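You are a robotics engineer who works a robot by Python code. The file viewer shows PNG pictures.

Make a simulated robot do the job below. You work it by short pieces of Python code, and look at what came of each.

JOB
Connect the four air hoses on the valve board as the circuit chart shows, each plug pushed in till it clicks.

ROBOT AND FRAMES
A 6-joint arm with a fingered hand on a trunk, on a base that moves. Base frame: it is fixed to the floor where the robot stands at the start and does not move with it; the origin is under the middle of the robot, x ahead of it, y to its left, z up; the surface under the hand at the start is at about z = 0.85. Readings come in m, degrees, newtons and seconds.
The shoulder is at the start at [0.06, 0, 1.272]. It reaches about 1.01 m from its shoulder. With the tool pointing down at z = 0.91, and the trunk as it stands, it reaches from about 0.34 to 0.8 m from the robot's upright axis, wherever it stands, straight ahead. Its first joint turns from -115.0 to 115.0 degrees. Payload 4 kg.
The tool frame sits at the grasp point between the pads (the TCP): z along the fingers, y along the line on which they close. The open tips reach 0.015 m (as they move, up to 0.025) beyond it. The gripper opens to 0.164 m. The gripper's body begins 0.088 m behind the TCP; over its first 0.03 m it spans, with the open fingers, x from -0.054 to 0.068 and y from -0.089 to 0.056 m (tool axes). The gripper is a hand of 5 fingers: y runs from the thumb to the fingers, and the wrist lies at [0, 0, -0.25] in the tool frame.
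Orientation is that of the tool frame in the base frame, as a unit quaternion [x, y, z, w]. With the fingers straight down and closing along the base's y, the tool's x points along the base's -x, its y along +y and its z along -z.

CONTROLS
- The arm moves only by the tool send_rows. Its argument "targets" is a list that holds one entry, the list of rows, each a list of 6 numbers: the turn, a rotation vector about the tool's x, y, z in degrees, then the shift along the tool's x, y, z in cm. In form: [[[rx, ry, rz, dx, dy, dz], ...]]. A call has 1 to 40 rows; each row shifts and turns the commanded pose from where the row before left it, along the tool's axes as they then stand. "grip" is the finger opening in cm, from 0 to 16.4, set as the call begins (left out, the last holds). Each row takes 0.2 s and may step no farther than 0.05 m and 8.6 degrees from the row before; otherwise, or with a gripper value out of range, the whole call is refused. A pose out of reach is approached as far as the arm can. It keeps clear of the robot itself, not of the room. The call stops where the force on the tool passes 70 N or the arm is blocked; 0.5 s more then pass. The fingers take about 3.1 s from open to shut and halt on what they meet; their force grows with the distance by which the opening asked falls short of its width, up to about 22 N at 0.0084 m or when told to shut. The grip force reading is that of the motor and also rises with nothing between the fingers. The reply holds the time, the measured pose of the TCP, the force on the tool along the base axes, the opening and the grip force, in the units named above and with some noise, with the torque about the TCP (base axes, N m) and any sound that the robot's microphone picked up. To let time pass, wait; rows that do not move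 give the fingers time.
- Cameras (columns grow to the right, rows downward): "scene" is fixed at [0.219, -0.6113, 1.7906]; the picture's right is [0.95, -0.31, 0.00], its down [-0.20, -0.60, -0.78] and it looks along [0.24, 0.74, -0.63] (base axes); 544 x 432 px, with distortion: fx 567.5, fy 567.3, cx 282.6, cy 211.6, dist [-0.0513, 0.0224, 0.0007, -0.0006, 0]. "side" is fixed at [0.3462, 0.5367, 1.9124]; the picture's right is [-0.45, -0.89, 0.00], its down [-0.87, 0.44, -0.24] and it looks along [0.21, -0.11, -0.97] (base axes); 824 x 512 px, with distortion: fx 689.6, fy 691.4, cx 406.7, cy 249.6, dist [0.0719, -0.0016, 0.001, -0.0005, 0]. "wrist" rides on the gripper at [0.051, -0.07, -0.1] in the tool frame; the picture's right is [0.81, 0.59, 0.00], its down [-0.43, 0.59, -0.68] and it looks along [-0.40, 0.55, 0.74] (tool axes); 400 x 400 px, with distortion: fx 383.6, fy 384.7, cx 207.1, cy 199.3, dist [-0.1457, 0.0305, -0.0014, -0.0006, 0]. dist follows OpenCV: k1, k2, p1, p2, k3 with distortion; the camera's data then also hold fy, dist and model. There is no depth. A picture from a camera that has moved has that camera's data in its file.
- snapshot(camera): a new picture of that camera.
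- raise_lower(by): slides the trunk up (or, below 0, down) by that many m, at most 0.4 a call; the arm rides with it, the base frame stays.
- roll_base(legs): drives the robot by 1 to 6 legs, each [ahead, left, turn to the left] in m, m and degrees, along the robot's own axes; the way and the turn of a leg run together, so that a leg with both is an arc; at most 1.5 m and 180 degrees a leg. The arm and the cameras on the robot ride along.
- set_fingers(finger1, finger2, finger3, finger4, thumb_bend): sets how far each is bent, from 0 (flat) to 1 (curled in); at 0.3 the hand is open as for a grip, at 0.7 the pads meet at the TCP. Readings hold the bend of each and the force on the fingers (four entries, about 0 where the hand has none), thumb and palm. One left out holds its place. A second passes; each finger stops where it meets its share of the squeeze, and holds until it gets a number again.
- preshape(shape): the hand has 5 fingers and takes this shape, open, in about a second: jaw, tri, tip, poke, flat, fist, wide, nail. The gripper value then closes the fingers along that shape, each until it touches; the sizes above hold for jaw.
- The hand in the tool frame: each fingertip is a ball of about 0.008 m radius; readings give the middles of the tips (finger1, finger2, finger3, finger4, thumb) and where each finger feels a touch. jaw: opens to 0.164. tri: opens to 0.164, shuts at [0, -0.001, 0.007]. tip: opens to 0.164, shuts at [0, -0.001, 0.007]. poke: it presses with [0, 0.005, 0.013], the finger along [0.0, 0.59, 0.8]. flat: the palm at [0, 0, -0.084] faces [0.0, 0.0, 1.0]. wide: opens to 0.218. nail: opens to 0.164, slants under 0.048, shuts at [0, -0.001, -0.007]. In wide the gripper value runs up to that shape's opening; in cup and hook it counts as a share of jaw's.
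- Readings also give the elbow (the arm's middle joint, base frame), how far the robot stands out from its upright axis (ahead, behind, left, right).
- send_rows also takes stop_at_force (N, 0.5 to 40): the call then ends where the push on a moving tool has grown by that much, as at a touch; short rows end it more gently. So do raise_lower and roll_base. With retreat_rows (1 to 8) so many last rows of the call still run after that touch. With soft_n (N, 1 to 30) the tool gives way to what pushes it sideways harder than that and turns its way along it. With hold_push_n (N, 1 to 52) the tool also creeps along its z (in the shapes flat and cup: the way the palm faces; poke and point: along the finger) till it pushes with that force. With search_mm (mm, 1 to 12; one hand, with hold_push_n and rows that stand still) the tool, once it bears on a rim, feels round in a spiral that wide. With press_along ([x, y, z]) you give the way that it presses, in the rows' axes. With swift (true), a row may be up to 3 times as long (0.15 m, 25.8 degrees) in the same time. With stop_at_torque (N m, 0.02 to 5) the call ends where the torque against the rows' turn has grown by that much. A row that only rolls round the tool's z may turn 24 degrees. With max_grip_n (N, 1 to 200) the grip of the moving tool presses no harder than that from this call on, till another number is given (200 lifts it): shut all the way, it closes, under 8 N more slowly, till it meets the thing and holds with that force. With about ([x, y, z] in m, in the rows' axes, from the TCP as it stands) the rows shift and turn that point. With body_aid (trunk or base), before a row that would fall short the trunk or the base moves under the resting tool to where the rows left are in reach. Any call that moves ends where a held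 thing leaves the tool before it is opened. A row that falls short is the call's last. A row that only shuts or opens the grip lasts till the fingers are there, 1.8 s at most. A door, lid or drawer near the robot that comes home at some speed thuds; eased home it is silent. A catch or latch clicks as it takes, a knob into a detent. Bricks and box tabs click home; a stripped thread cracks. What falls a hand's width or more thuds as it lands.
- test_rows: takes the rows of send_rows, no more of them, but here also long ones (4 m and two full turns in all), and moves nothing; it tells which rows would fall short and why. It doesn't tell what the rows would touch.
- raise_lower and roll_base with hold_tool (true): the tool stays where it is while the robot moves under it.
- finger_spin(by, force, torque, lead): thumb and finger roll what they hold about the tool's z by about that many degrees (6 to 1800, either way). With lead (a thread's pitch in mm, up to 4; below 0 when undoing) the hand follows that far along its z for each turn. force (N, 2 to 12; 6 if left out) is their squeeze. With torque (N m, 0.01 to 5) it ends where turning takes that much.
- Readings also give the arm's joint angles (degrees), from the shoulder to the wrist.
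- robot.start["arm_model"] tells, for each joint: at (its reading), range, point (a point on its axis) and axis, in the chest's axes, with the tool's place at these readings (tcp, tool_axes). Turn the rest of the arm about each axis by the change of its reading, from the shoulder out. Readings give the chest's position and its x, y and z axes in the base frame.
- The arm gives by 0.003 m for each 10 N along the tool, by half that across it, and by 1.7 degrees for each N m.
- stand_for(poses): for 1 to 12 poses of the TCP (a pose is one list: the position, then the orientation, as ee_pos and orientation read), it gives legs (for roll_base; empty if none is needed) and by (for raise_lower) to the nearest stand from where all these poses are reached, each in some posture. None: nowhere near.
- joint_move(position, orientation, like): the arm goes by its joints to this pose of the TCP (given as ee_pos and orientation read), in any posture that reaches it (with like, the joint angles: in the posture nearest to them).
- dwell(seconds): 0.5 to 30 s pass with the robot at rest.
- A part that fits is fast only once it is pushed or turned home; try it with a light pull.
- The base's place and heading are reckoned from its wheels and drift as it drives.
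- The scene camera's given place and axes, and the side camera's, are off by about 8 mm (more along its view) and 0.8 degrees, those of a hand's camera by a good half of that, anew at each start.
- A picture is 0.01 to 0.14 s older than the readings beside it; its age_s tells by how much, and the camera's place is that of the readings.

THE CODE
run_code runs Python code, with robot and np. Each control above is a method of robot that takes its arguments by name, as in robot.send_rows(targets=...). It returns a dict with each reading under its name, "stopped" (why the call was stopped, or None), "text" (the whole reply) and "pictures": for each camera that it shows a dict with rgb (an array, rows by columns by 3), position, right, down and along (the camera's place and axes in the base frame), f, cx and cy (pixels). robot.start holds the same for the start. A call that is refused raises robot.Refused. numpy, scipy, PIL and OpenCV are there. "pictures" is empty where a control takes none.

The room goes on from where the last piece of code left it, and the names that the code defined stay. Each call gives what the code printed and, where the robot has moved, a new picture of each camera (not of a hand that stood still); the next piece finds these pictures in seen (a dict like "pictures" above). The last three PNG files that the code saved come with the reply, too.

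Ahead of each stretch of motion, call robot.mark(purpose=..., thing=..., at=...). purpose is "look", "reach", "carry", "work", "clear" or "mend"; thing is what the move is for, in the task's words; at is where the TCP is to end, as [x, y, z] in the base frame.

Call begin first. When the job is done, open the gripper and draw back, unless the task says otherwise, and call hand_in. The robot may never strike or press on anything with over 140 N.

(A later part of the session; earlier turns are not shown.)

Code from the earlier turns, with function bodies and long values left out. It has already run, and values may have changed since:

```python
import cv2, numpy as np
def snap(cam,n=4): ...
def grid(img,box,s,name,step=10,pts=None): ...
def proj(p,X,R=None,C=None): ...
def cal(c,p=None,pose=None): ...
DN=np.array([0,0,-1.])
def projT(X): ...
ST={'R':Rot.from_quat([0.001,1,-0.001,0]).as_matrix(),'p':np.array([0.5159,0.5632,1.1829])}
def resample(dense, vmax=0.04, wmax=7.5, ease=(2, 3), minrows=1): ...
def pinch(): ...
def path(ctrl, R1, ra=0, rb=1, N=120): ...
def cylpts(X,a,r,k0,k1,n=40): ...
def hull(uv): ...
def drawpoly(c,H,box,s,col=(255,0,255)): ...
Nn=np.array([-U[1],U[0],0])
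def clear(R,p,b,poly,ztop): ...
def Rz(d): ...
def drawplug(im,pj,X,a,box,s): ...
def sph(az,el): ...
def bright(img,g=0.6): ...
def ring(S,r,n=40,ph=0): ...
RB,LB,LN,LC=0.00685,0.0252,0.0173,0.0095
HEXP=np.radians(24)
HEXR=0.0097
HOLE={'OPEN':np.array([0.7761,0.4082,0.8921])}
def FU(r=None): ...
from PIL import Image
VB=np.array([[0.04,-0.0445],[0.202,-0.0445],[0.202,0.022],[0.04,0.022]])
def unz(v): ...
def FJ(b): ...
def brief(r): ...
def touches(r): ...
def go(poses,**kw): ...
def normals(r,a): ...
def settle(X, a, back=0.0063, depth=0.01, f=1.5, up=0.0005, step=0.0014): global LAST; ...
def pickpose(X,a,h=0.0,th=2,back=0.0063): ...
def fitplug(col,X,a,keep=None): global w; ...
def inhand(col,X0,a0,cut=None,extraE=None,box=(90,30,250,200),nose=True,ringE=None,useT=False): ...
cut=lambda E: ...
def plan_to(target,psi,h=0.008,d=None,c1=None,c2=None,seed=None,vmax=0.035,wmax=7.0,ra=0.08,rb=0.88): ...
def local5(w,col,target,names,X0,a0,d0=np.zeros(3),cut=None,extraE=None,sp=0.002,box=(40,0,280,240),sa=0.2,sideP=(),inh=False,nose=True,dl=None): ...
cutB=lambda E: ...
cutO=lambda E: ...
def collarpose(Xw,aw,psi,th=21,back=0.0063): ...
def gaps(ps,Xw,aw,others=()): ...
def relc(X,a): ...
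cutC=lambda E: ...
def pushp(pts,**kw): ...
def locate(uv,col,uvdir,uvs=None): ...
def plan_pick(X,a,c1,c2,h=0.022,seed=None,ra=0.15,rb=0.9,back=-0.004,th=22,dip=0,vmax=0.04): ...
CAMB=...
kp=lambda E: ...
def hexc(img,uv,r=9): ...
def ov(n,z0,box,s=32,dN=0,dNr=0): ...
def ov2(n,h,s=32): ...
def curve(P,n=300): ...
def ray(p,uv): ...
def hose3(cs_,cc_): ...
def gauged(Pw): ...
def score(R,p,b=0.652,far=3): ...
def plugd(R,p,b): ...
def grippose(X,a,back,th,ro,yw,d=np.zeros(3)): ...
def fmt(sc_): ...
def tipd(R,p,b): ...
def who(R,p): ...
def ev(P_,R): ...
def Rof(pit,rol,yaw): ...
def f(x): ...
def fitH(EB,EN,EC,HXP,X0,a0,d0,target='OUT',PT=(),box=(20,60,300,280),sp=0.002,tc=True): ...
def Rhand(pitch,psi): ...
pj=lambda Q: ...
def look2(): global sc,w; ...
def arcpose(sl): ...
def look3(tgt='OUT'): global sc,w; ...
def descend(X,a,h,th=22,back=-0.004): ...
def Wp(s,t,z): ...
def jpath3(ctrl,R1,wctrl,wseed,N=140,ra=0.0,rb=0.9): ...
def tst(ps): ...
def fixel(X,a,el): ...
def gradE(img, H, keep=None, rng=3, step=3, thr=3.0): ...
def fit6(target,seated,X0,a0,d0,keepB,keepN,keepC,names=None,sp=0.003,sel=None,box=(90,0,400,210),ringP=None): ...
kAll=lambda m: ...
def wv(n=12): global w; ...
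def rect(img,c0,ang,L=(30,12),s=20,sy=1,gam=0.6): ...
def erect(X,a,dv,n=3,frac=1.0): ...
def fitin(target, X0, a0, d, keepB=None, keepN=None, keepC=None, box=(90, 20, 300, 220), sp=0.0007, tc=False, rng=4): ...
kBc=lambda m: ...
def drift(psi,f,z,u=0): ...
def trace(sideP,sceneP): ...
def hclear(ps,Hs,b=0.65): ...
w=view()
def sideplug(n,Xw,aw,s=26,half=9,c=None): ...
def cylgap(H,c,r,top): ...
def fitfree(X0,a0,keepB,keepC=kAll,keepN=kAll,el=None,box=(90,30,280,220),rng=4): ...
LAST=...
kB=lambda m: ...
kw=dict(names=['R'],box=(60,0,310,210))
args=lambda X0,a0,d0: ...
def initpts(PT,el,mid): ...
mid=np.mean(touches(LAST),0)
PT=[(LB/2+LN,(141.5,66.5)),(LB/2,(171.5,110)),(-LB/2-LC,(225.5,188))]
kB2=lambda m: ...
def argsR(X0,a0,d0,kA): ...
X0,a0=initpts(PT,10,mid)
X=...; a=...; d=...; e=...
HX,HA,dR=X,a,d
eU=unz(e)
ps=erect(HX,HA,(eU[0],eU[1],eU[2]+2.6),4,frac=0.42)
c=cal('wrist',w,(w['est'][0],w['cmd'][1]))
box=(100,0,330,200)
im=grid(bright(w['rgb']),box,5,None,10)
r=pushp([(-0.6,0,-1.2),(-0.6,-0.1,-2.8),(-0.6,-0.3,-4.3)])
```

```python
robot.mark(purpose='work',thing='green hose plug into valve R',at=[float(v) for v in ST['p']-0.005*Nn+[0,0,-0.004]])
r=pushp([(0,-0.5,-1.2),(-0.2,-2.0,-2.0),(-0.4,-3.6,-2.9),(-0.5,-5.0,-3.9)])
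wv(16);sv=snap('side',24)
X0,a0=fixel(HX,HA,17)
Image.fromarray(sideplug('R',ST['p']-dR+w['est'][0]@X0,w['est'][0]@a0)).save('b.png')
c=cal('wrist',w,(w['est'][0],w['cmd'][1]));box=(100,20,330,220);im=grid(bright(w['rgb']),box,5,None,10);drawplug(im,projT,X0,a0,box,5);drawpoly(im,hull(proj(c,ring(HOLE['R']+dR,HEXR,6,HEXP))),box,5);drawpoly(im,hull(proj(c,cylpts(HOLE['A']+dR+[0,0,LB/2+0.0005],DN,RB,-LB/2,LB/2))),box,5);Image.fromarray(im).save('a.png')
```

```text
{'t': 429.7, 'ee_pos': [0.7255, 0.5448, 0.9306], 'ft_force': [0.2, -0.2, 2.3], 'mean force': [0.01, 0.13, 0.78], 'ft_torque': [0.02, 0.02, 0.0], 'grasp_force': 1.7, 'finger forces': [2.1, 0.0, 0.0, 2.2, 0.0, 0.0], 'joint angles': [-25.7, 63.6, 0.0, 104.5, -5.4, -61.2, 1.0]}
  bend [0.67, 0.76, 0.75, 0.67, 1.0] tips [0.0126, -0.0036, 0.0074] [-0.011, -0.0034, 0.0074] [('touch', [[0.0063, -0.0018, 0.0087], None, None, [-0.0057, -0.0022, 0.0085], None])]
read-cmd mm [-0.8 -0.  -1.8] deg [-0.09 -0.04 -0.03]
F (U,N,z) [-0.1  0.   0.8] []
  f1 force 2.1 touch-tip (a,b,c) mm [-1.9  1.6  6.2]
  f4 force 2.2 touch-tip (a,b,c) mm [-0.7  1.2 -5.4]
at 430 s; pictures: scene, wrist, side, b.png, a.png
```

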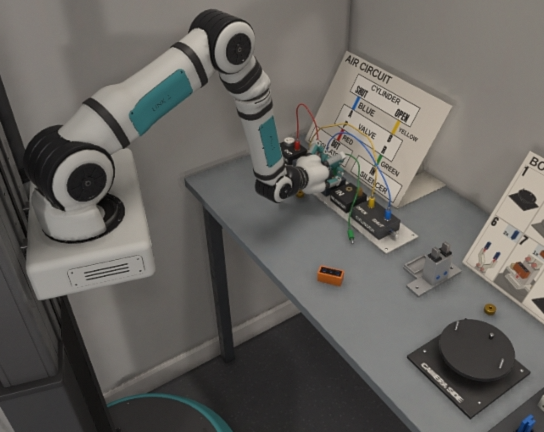

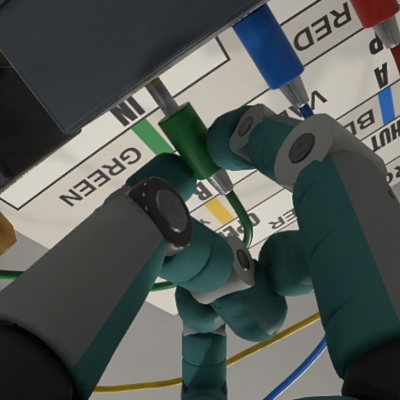

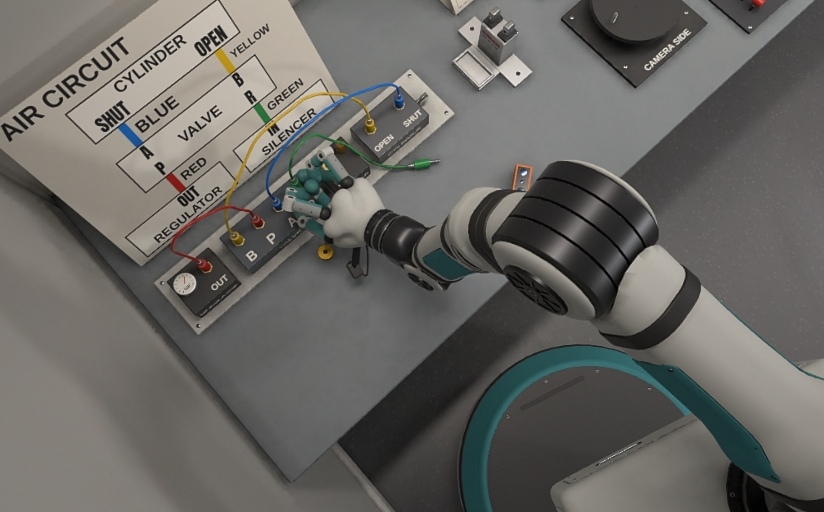

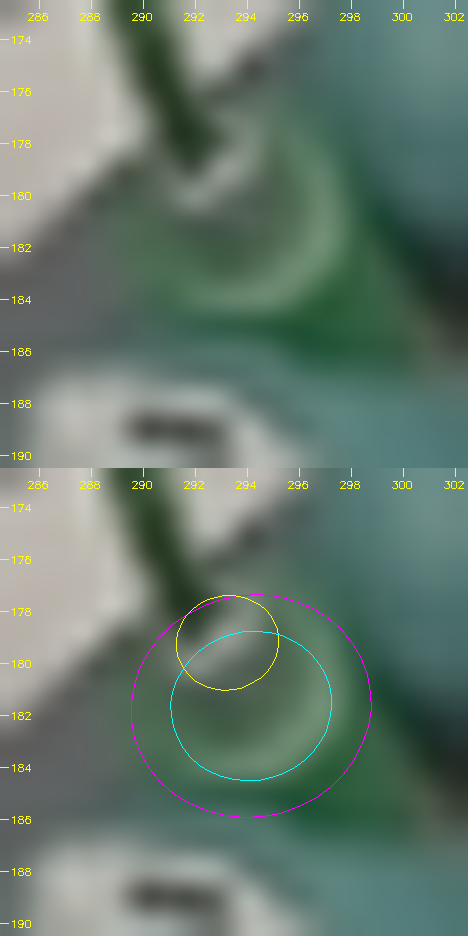

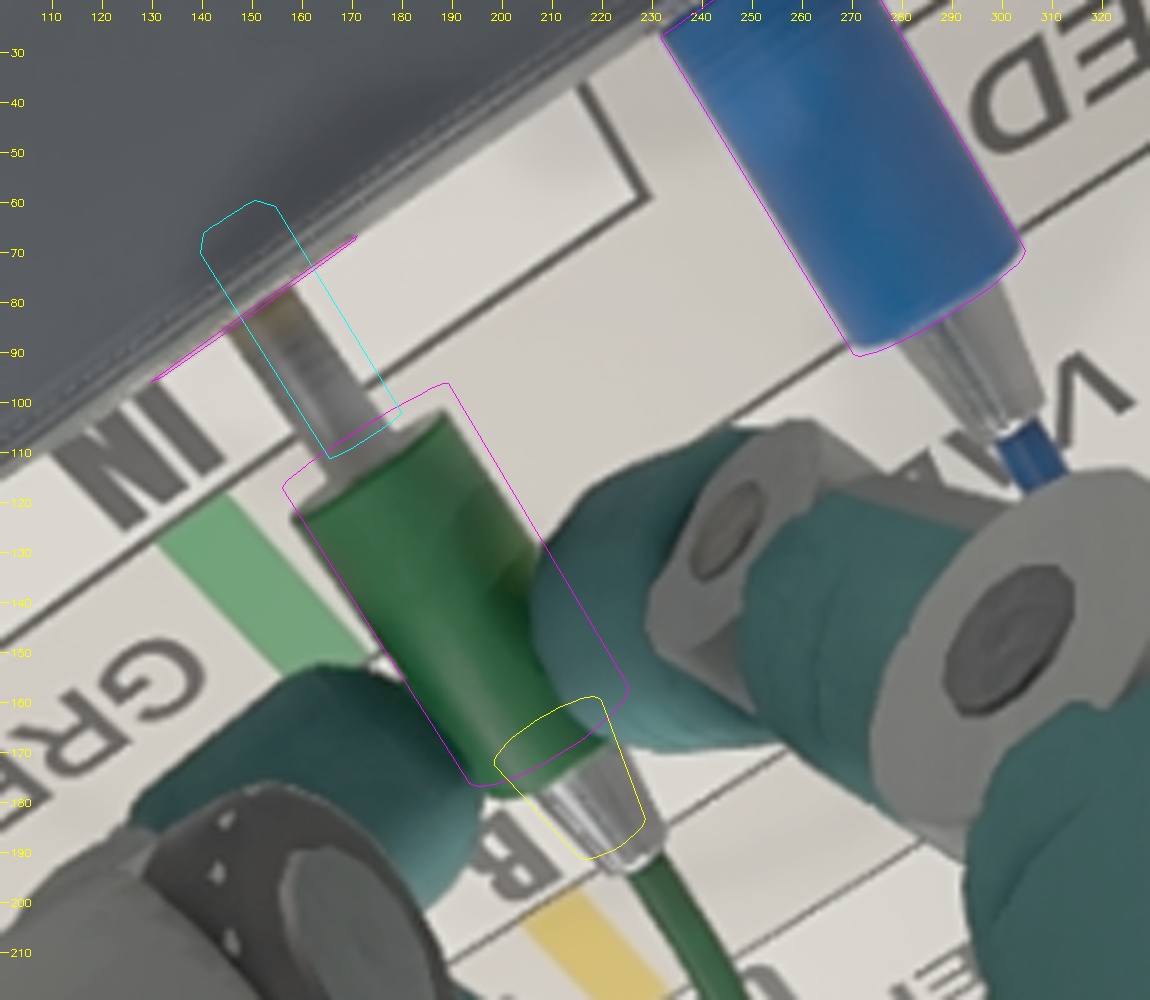

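```python
mid=np.mean(touches(LAST),0);X0,a0=initpts([(LB/2,(173.3,112.5)),(-LB/2-LC,(227.5,192))],15,mid)
X,a,d=fitin2('R',X0,a0,dR,keepB=kB2,keepC=lambda m:m[1]<190 and m[1]>174,keepN=lambda m:m[1]<95 or (m[0]<166 and m[1]<106),rng=3,sideP=[(-LB/2,np.array([293.5,180.3]),0.25),(-LB/2-LC,np.array([292.3,178.2]),0.3)])
Image.fromarray(sideplug('R',ST['p']-d+w['est'][0]@X,w['est'][0]@a)).save('b.png')
```

```text
15 [ 0.4  0.8 -0.5 -0.8 -0.5  0.1  0.5]
X [-0.     -0.0076  0.0144] az/el [-89.4  15.2] sd el 0.7 d [0.9 1.2 2.9] bias 0.30 res 0.30 depth 3.9 nose dir U,N [ 0. -2.]
PPC behind ledge -4.9, axis outside 9.7, side(x) -0.1
at 430 s; pictures: a.png, b.png
```

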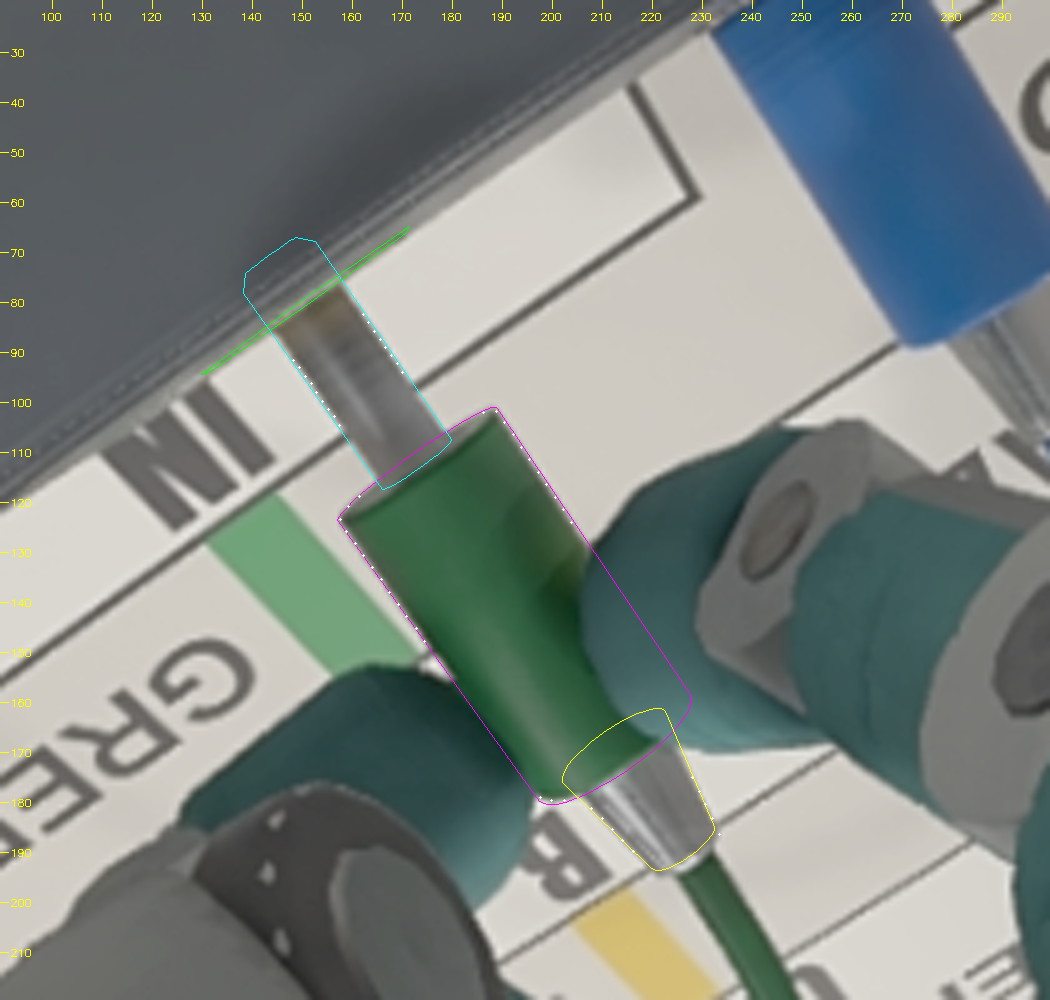

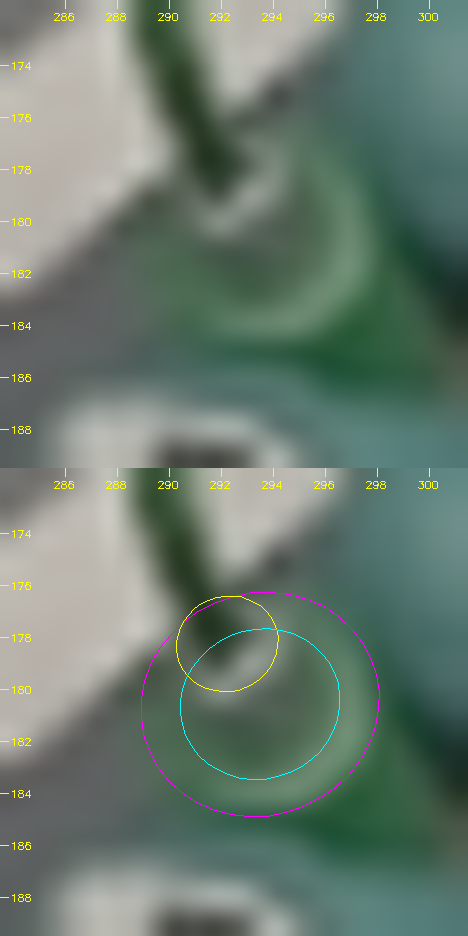

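```python
HX,HA,dR=X,a,d
r=pushp([(0,-0.7,-1.1),(0,-1.4,-2.2)])
wv(16);sv=snap('side',24)
X0,a0=fixel(HX-HA*0.0012,HA,17)
X,a,d=fitin2('R',X0,a0,dR,keepB=kB,keepC=lambda m:m[1]<192 and m[1]>176,keepN=lambda m:m[1]<98 or (m[0]<166 and m[1]<108),rng=4)
Image.fromarray(sideplug('R',ST['p']-d+w['est'][0]@X,w['est'][0]@a)).save('b.png')
```

```text
{'t': 430.6, 'ee_pos': [0.7242, 0.5452, 0.9284], 'ft_force': [0.4, -0.5, 2.4], 'mean force': [-0.08, -0.05, 1.51], 'ft_torque': [0.02, -0.03, -0.06], 'grasp_force': 2.5, 'finger forces': [2.1, 0.1, 0.0, 2.0, 0.0, 0.0], 'joint angles': [-25.8, 63.9, 0.0, 104.5, -5.2, -61.4, 1.0]}
  bend [0.68, 0.76, 0.75, 0.68, 1.0] tips [0.0128, -0.0035, 0.0079] [-0.0114, -0.0022, 0.0069] [('touch', [[0.0058, -0.0017, 0.0097], None, None, [-0.0057, -0.0022, 0.0092], None])]
read-cmd mm [-0.8  0.8 -1.8] deg [-0.09 -0.04 -0.03]
F (U,N,z) [ 0.  -0.1  1.5] []
  f1 force 2.1 touch-tip (a,b,c) mm [-1.3  2.2  7. ]
  f4 force 2.0 touch-tip (a,b,c) mm [ 0.7  2.2 -5.7]
X [ 0.0007 -0.0072  0.0127] az/el [-92.4  20.3] sd el 1.7 d [1.4 0.9 2.9] bias 0.51 res 0.26 depth 5.1 nose dir U,N [1.5 3.6]
PPC behind ledge -5.0, axis outside 7.6, side(x) 0.8
at 431 s; pictures: scene, wrist, side, a.png, b.png
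```

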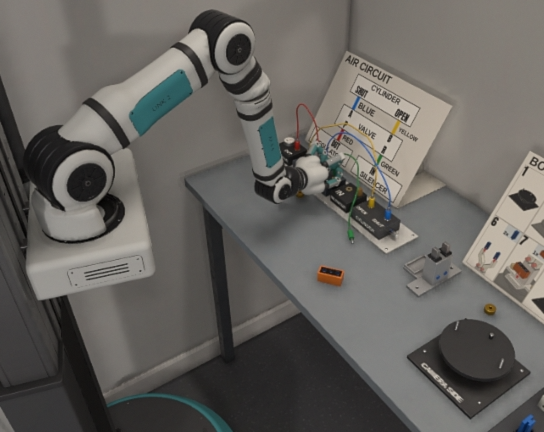

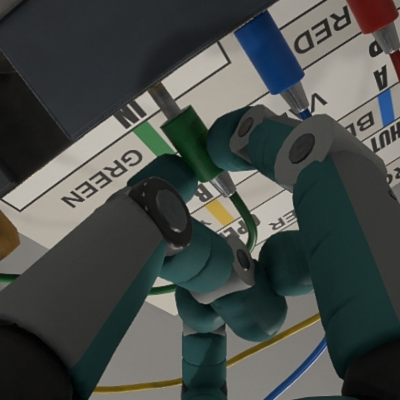

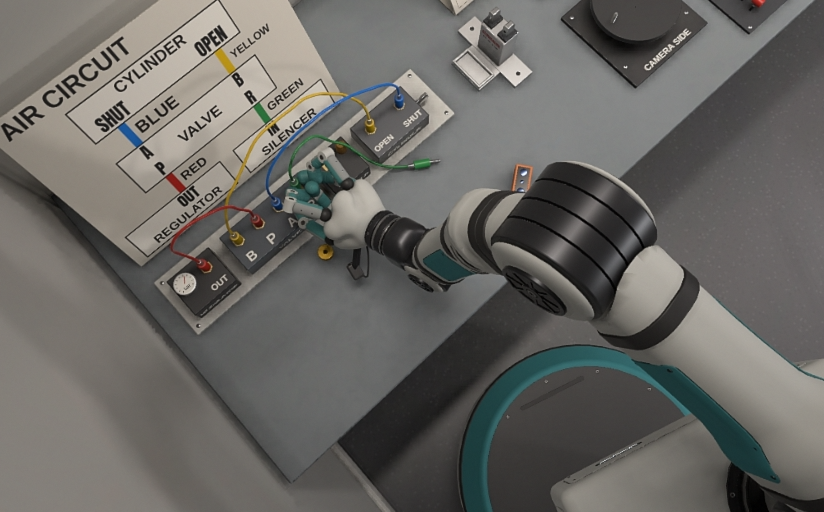

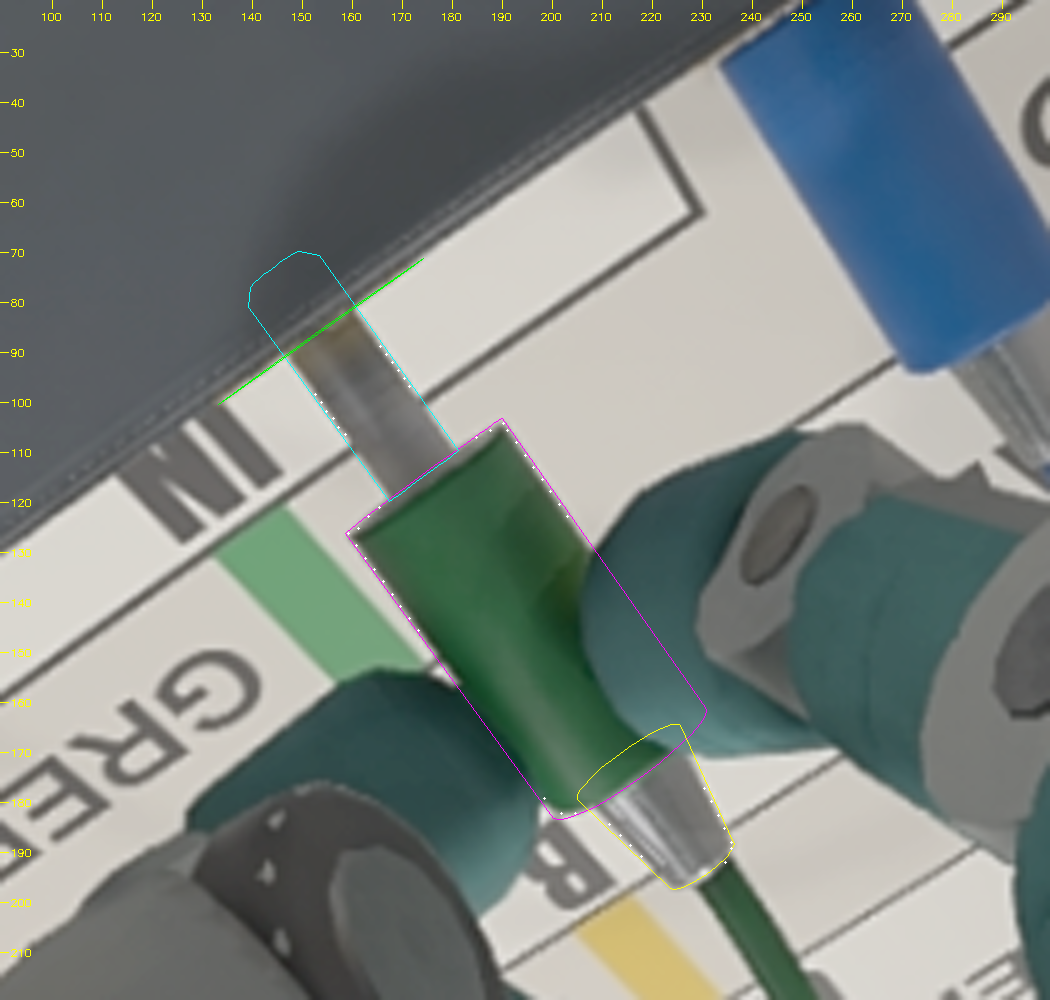

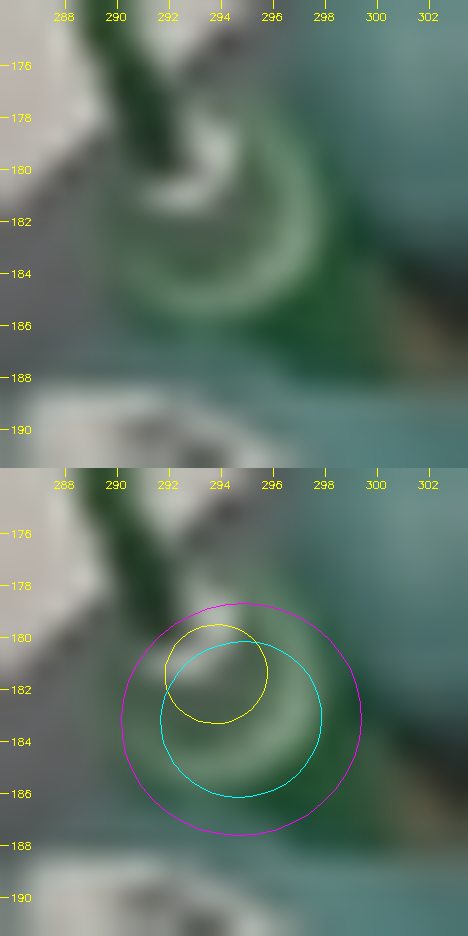

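```python
HX,HA=X,a
r=pushp([(0,-0.5,-1.3)])
if min(r['finger forces'][0],r['finger forces'][3])>1:
    LAST=robot.set_fingers(finger1=0.655,finger4=0.655);brief(LAST);print(FU(LAST))
wv(16);sv=snap('side',24)
X,a,d=fitin2('R',HX,HA,dR,keepB=lambda m:not((m[0]>205 and 126<m[1]<168) or (m[1]>155 and m[0]<192)),keepC=lambda m:m[1]<194 and m[1]>176,keepN=lambda m:m[1]<100 or (m[0]<166 and m[1]<110),rng=5)
Image.fromarray(sideplug('R',ST['p']-d+w['est'][0]@X,w['est'][0]@a)).save('b.png')
```

```text
{'t': 431.7, 'ee_pos': [0.7243, 0.5456, 0.9279], 'ft_force': [-0.3, -0.8, -0.9], 'mean force': [-0.18, -0.57, 0.24], 'ft_torque': [-0.03, 0.03, 0.02], 'grasp_force': 1.1, 'finger forces': [1.3, 0.0, 0.0, 1.3, 0.0, 0.0], 'joint angles': [-25.8, 64.0, 0.0, 104.6, -5.2, -61.6, 1.0]}
  bend [0.69, 0.76, 0.75, 0.7, 1.0] tips [0.0102, -0.0028, 0.0056] [-0.0087, -0.0028, 0.0059] [('touch', [[0.0063, -0.004, 0.0128], None, None, [-0.0049, -0.0043, 0.0147], None])]
read-cmd mm [-0.2  1.3 -1. ] deg [-0.18  0.12  0.04]
F (U,N,z) [ 0.5 -0.3  0.2] []
  f1 force 1.3 touch-tip (a,b,c) mm [3.8 6.3 3.8]
  f4 force 1.3 touch-tip (a,b,c) mm [ 4.3  7.8 -3.9]
{'t': 433.0, 'ee_pos': [0.7245, 0.5459, 0.9281], 'ft_force': [0.4, 0.3, 0.7], 'mean force': [-0.24, 0.0, -0.34], 'ft_torque': [0.01, 0.0, 0.0], 'grasp_force': 0.0, 'finger forces': [0.1, 0.0, 0.0, 0.0, 0.1, 0.0], 'joint angles': [-25.8, 64.0, 0.0, 104.6, -5.2, -61.6, 1.0]}
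  bend [0.65, 0.76, 0.75, 0.66, 1.0] tips [0.0169, -0.0039, 0.0064] [-0.0164, -0.0049, 0.0063] []
[-0.1 -0.2 -0.3]
X [ 0.0009 -0.0047  0.0144] az/el [-92.7  16.8] sd el 1.7 d [1.2 1.1 2.9] bias 0.55 res 0.30 depth 4.6 nose dir U,N [2.7 0.3]
PPC behind ledge -7.4, axis outside 10.3, side(x) 0.9
at 433 s; pictures: scene, wrist, side, a.png, b.png
```

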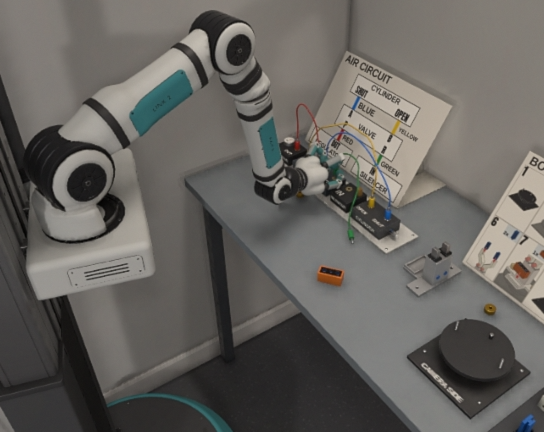

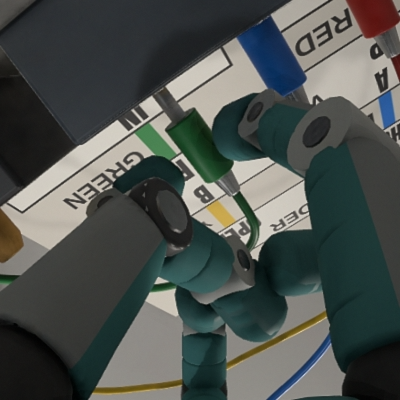

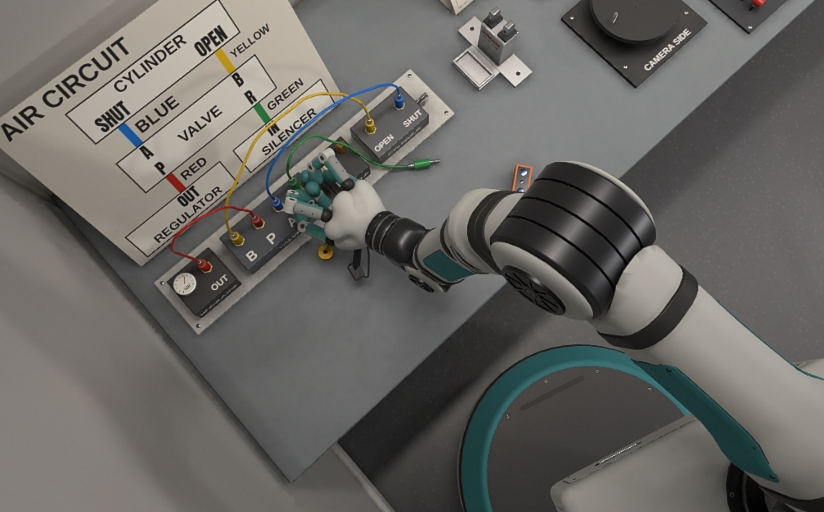

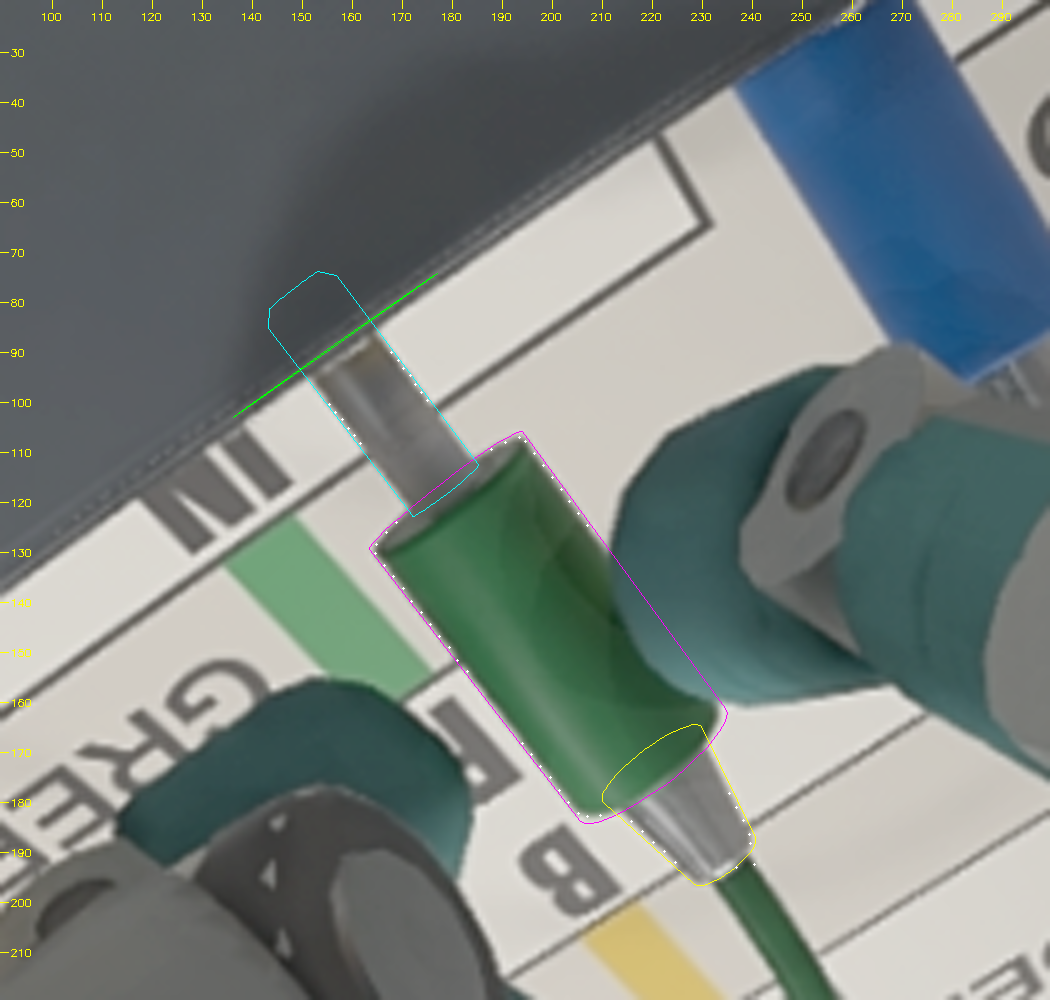

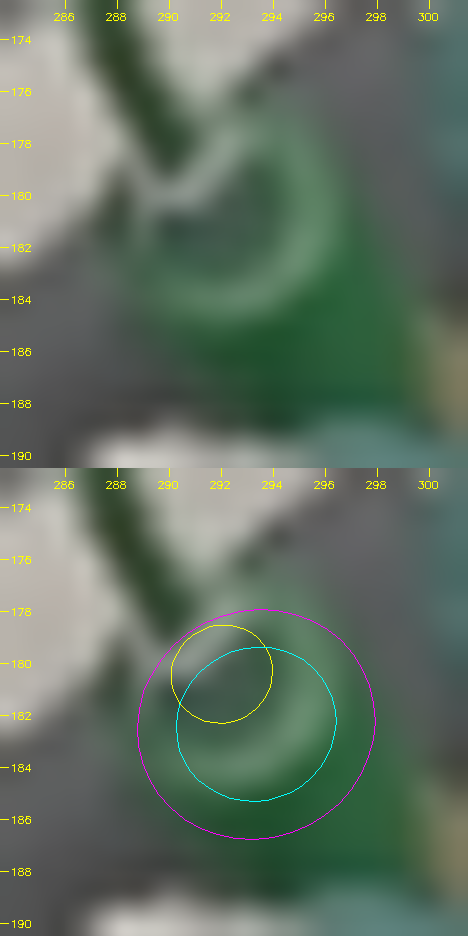

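```python
X,a,d=fitin2('R',X,a,d,keepB=lambda m:not((m[0]>205 and 126<m[1]<168) or (m[1]>155 and m[0]<192)),keepC=lambda m:False,keepN=lambda m:m[1]<100 or (m[0]<166 and m[1]<110),rng=3,sideP=[(-LB/2,np.array([292.0,180.3]),0.2),(-LB/2-LC,np.array([290.3,178.2]),0.25)])
HX,HA,dR=X,a,d;Xw=ST['p']+w['est'][0]@X;aw=w['est'][0]@a
P1,R1=collarpose(Xw,aw,15,th=21,back=0.0070);P1=P1-0.0008*(Rz(15)@Nn)
p0=pinch();ps=resample(path([p0+(P1-p0)*[0.6,0.6,0.4],P1],R1,ra=0,rb=0.9),vmax=0.005,wmax=3.5,ease=(1,1));gaps(ps,Xw,aw,['A']);print(unz(P1-p0))
robot.mark(purpose='reach',thing='green hose plug collar',at=[float(v) for v in ps[-1][1]])
r=go(ps+[ps[-1]],max_grip_n=12);print(FU(r))
wv(16);sv=snap('side',24);X0=w['est'][0].T@(Xw-ST['p']);a0=w['est'][0].T@aw;relc(X0,a0)
X,a,d=fitin2('R',X0,a0,dR,keepB=lambda m:not (m[1]>150 and m[0]<190) and not(m[0]>210),keepC=lambda m:True,rng=5,box=(70,10,280,210))
Image.fromarray(sideplug('R',Xw-dR,aw)).save('b.png')
```

```text
X [-0.     -0.0037  0.0163] az/el [-90.5  12.1] sd el 0.7 d [1.3 1.  2.9] bias 0.40 res 0.16 depth 4.0 nose dir U,N [ 1.8 -4.7]
PPC behind ledge -8.9, axis outside 12.8, side(x) 0.0
[np.float64(5.0), np.float64(4.6), ('A', 10.5)]
[np.float64(4.0), np.float64(3.5), ('A', 8.4)]
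[np.float64(3.4), np.float64(2.8), ('A', 6.9)]
[np.float64(3.1), np.float64(2.5), ('A', 6.4)]
[np.float64(3.6), np.float64(2.7), ('A', 7.0)]
[np.float64(4.4), np.float64(3.3), ('A', 7.6)]
[-3.4 12.9 14.7]
{'t': 434.9, 'ee_pos': [0.7354, 0.5525, 0.9416], 'ft_force': [-0.5, 0.6, 0.1], 'ft_torque': [-0.01, 0.01, -0.02], 'grasp_force': 0.0, 'finger forces': [0.0, 0.0, 0.0, 0.0, 0.0, 0.0], 'joint angles': [-25.6, 60.3, 0.0, 104.1, -6.8, -53.4, 1.7]}
  bend [0.65, 0.76, 0.75, 0.65, 1.0] tips [0.017, -0.0057, 0.0071] [-0.0173, -0.006, 0.0064] []
read-cmd mm [-0.7  1.2 -2.2] deg [-0.28  0.05  0.03]
[-0.7 -0.3  0.1]
PPC behind ledge 6.9, axis outside 0.8, side(x) 0.0
X [ 0.0014 -0.0215  0.0074] az/el [-92.1  19.8] sd el 0.9 d [0.6 0.9 2.9] bias 0.60 res 0.29 depth 3.8 nose dir U,N [ 2.3 -0.7]
PPC behind ledge 6.6, axis outside -2.2, side(x) 2.1
at 435 s; pictures: scene, wrist, side, a.png, b.png
```

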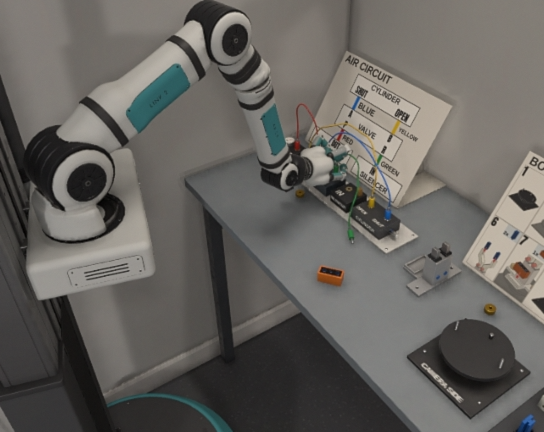

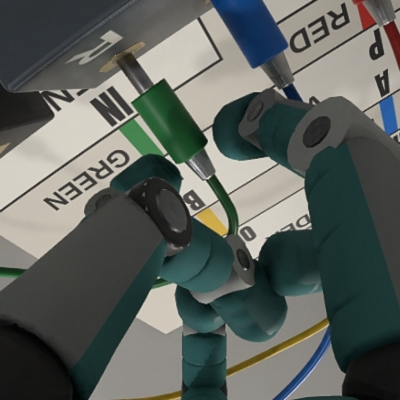

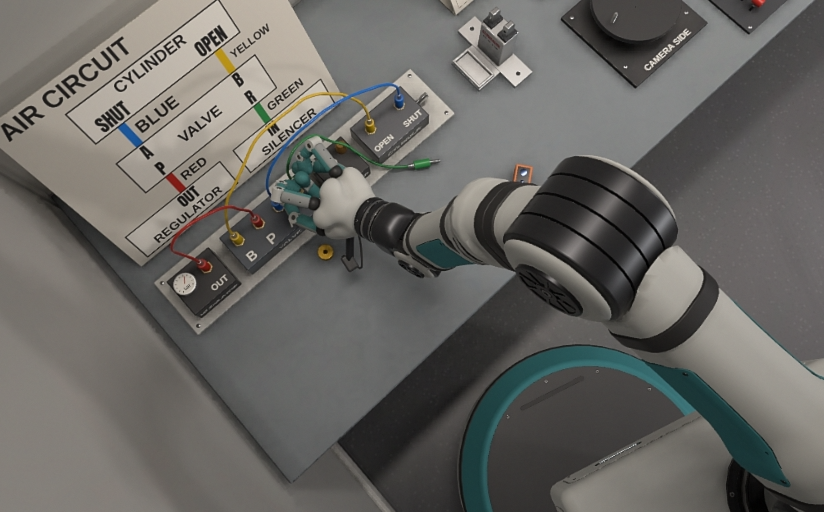

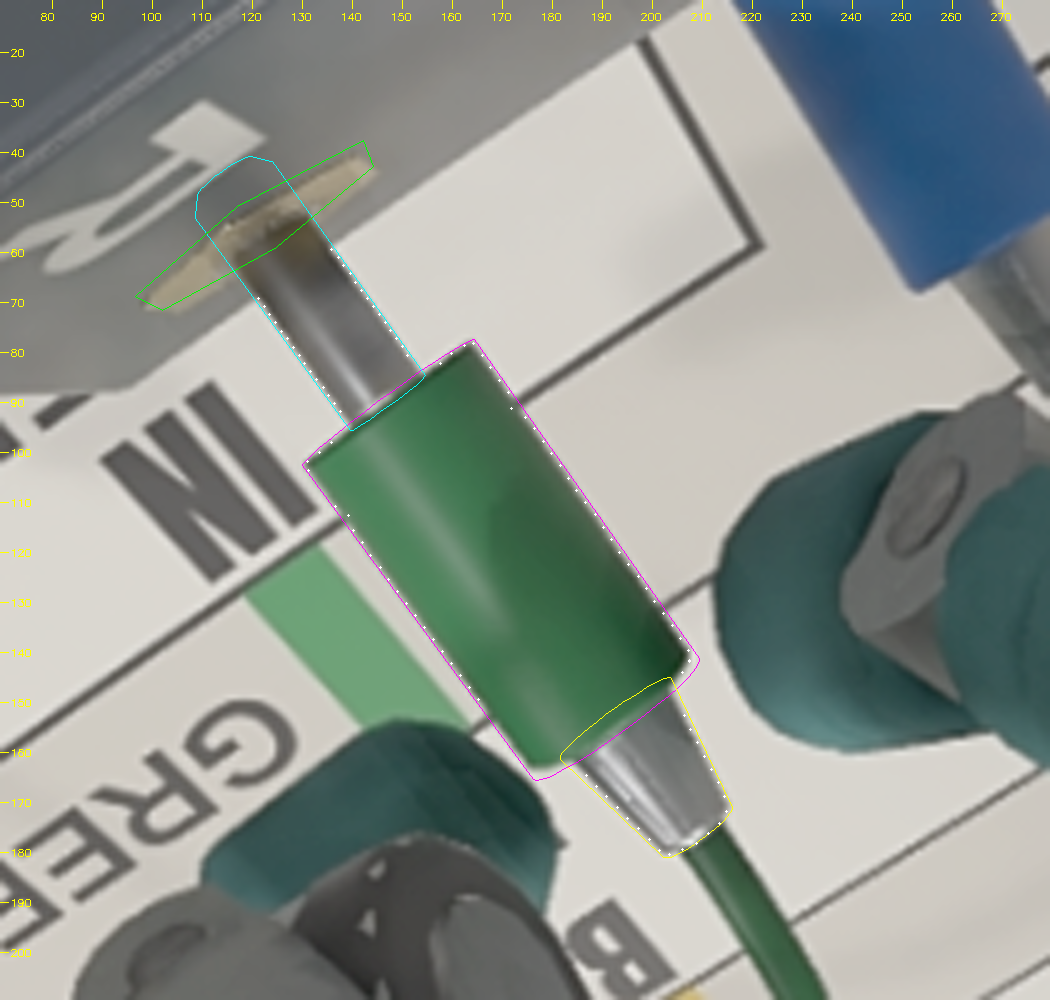

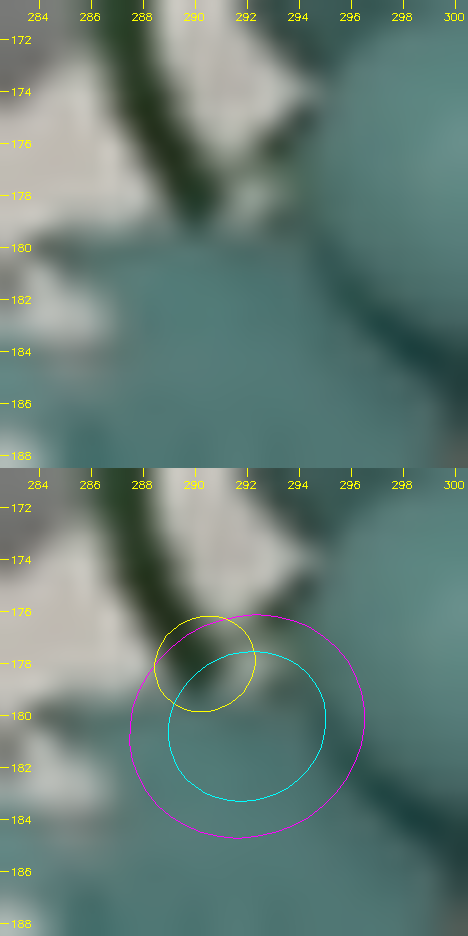

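```python
HX,HA=X0,a0
LAST=robot.set_fingers(finger1=0.8,finger4=0.8);brief(LAST);print(FU(LAST));normals(LAST,HA)
wv(12);sv=snap('side',16)
X,a,d=fitin2('R',X,a,dR,keepB=lambda m:not(m[0]>192 and m[1]>122) and not (m[1]>148),keepC=lambda m:False,rng=5,box=(70,10,280,210),tc=True)
Image.fromarray(sideplug('R',ST['p']-d+w['est'][0]@X,w['est'][0]@a)).save('b.png')
```

```text
{'t': 436.0, 'ee_pos': [0.7354, 0.5526, 0.9415], 'ft_force': [0.8, 0.9, -0.1], 'mean force': [-0.02, 0.02, 0.19], 'ft_torque': [-0.02, 0.03, 0.01], 'grasp_force': 2.9, 'finger forces': [3.3, 0.0, 0.0, 3.4, 0.1, 0.1], 'joint angles': [-25.6, 60.3, 0.0, 104.1, -6.8, -53.5, 1.7]}
  bend [0.71, 0.76, 0.75, 0.71, 1.0] tips [0.0091, -0.0013, 0.0031] [-0.0094, -0.0016, 0.0027] [('touch', [[0.0033, -0.0033, 0.0026], None, None, [-0.0043, -0.0044, 0.0014], None])]
[-0.  -0.   0.2]
  f1 force 3.3 touch-tip (a,b,c) mm [ 1.8 -1.   5.8]
  f4 force 3.4 touch-tip (a,b,c) mm [ 2.3 -2.  -5.1]
X [-0.0001 -0.0203  0.0074] az/el [-90.1  18.9] sd el 1.4 d [1.1 0.9 2.9] bias 0.41 res 0.18 depth 2.6 nose dir U,N [ 0.7 -2.1]
PPC behind ledge 5.5, axis outside -1.6, side(x) -0.1
at 436 s; pictures: scene, wrist, side, a.png, b.png
```

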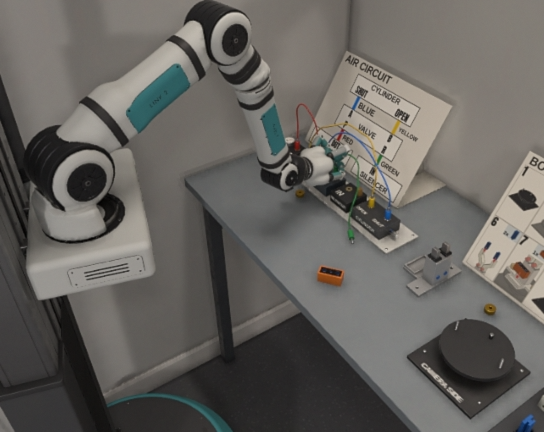

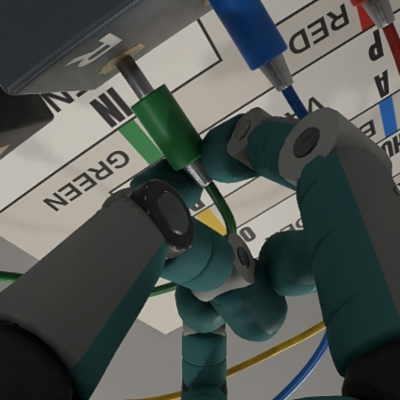

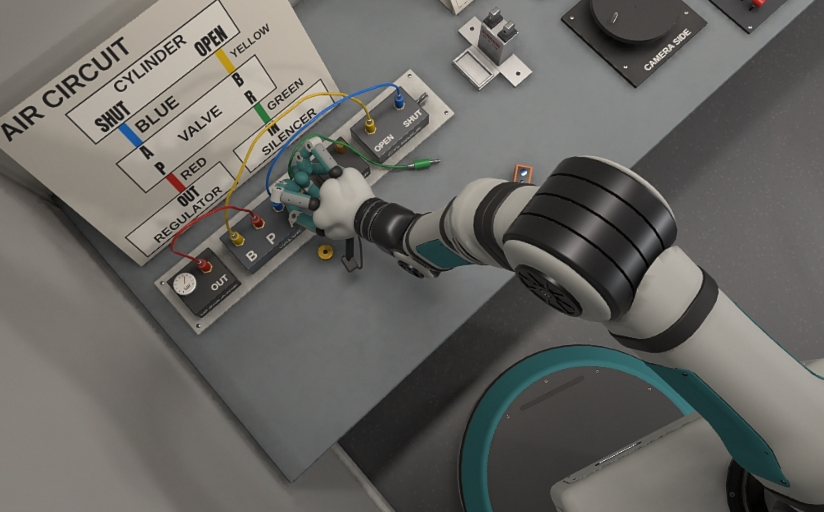

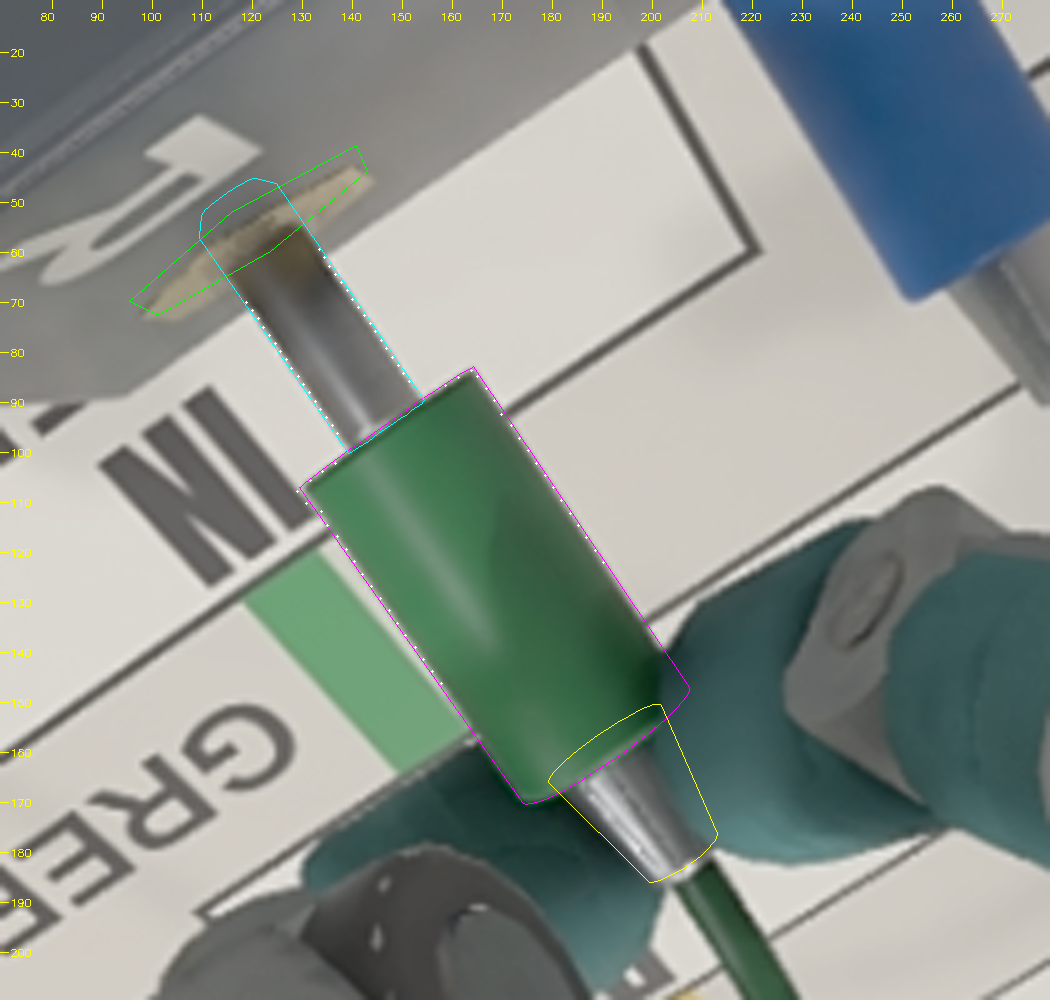

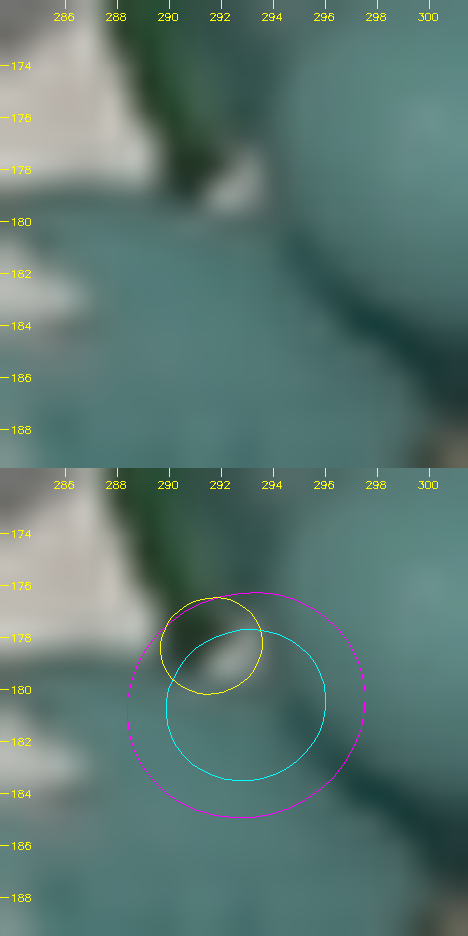

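```python
HX,HA=X,a
robot.mark(purpose='work',thing='green hose plug into valve R',at=[float(v) for v in ST['p']+[0,0,-0.033]])
r=pushp([(0.3,-1.0,-1.5),(0.6,-2.0,-4.3),(0.8,-2.7,-8.3)])
wv(12);sv=snap('side',16)
X,a,d=fitin2('R',HX-HA*0.004,sph(np.radians(-90),np.radians(21)),dR,keepB=lambda m:not(m[0]>198 and m[1]>128) and not (m[1]>152),keepC=lambda m:False,rng=7,box=(70,10,280,210),tc=True)
Image.fromarray(sideplug('R',ST['p']-d+w['est'][0]@X,w['est'][0]@a)).save('b.png')
```

```text
{'t': 437.1, 'ee_pos': [0.7341, 0.5509, 0.9343], 'ft_force': [0.1, -0.8, 2.3], 'mean force': [0.21, -0.04, 3.08], 'ft_torque': [0.0, 0.0, 0.03], 'grasp_force': 4.4, 'finger forces': [3.9, 0.0, 0.0, 4.3, 0.0, 0.0], 'joint angles': [-25.6, 61.4, 0.0, 103.7, -6.7, -54.3, 1.5]}
  bend [0.71, 0.76, 0.75, 0.71, 1.0] tips [0.0106, -0.0002, 0.002] [-0.0094, -0.0002, 0.0027] [('touch', [[0.0037, -0.0014, 0.002], None, None, [-0.0045, -0.0025, 0.0022], None])]
read-cmd mm [ 0.3  1.1 -1.2] deg [-0.36 -0.09  0.06]
F (U,N,z) [0.1 0.2 3.1] []
  f1 force 3.9 touch-tip (a,b,c) mm [ 1.1 -0.4  6.9]
  f4 force 4.3 touch-tip (a,b,c) mm [ 2.  -1.2 -4.9]
X [-0.0004 -0.0174  0.0077] az/el [-91.3  20.7] sd el 1.6 d [1.8 0.7 2.9] bias 0.32 res 0.31 depth 8.4 nose dir U,N [1.4 0.1]
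PPC behind ledge 2.8, axis outside -0.8, side(x) -0.1
at 437 s; pictures: scene, wrist, side, a.png, b.png
```

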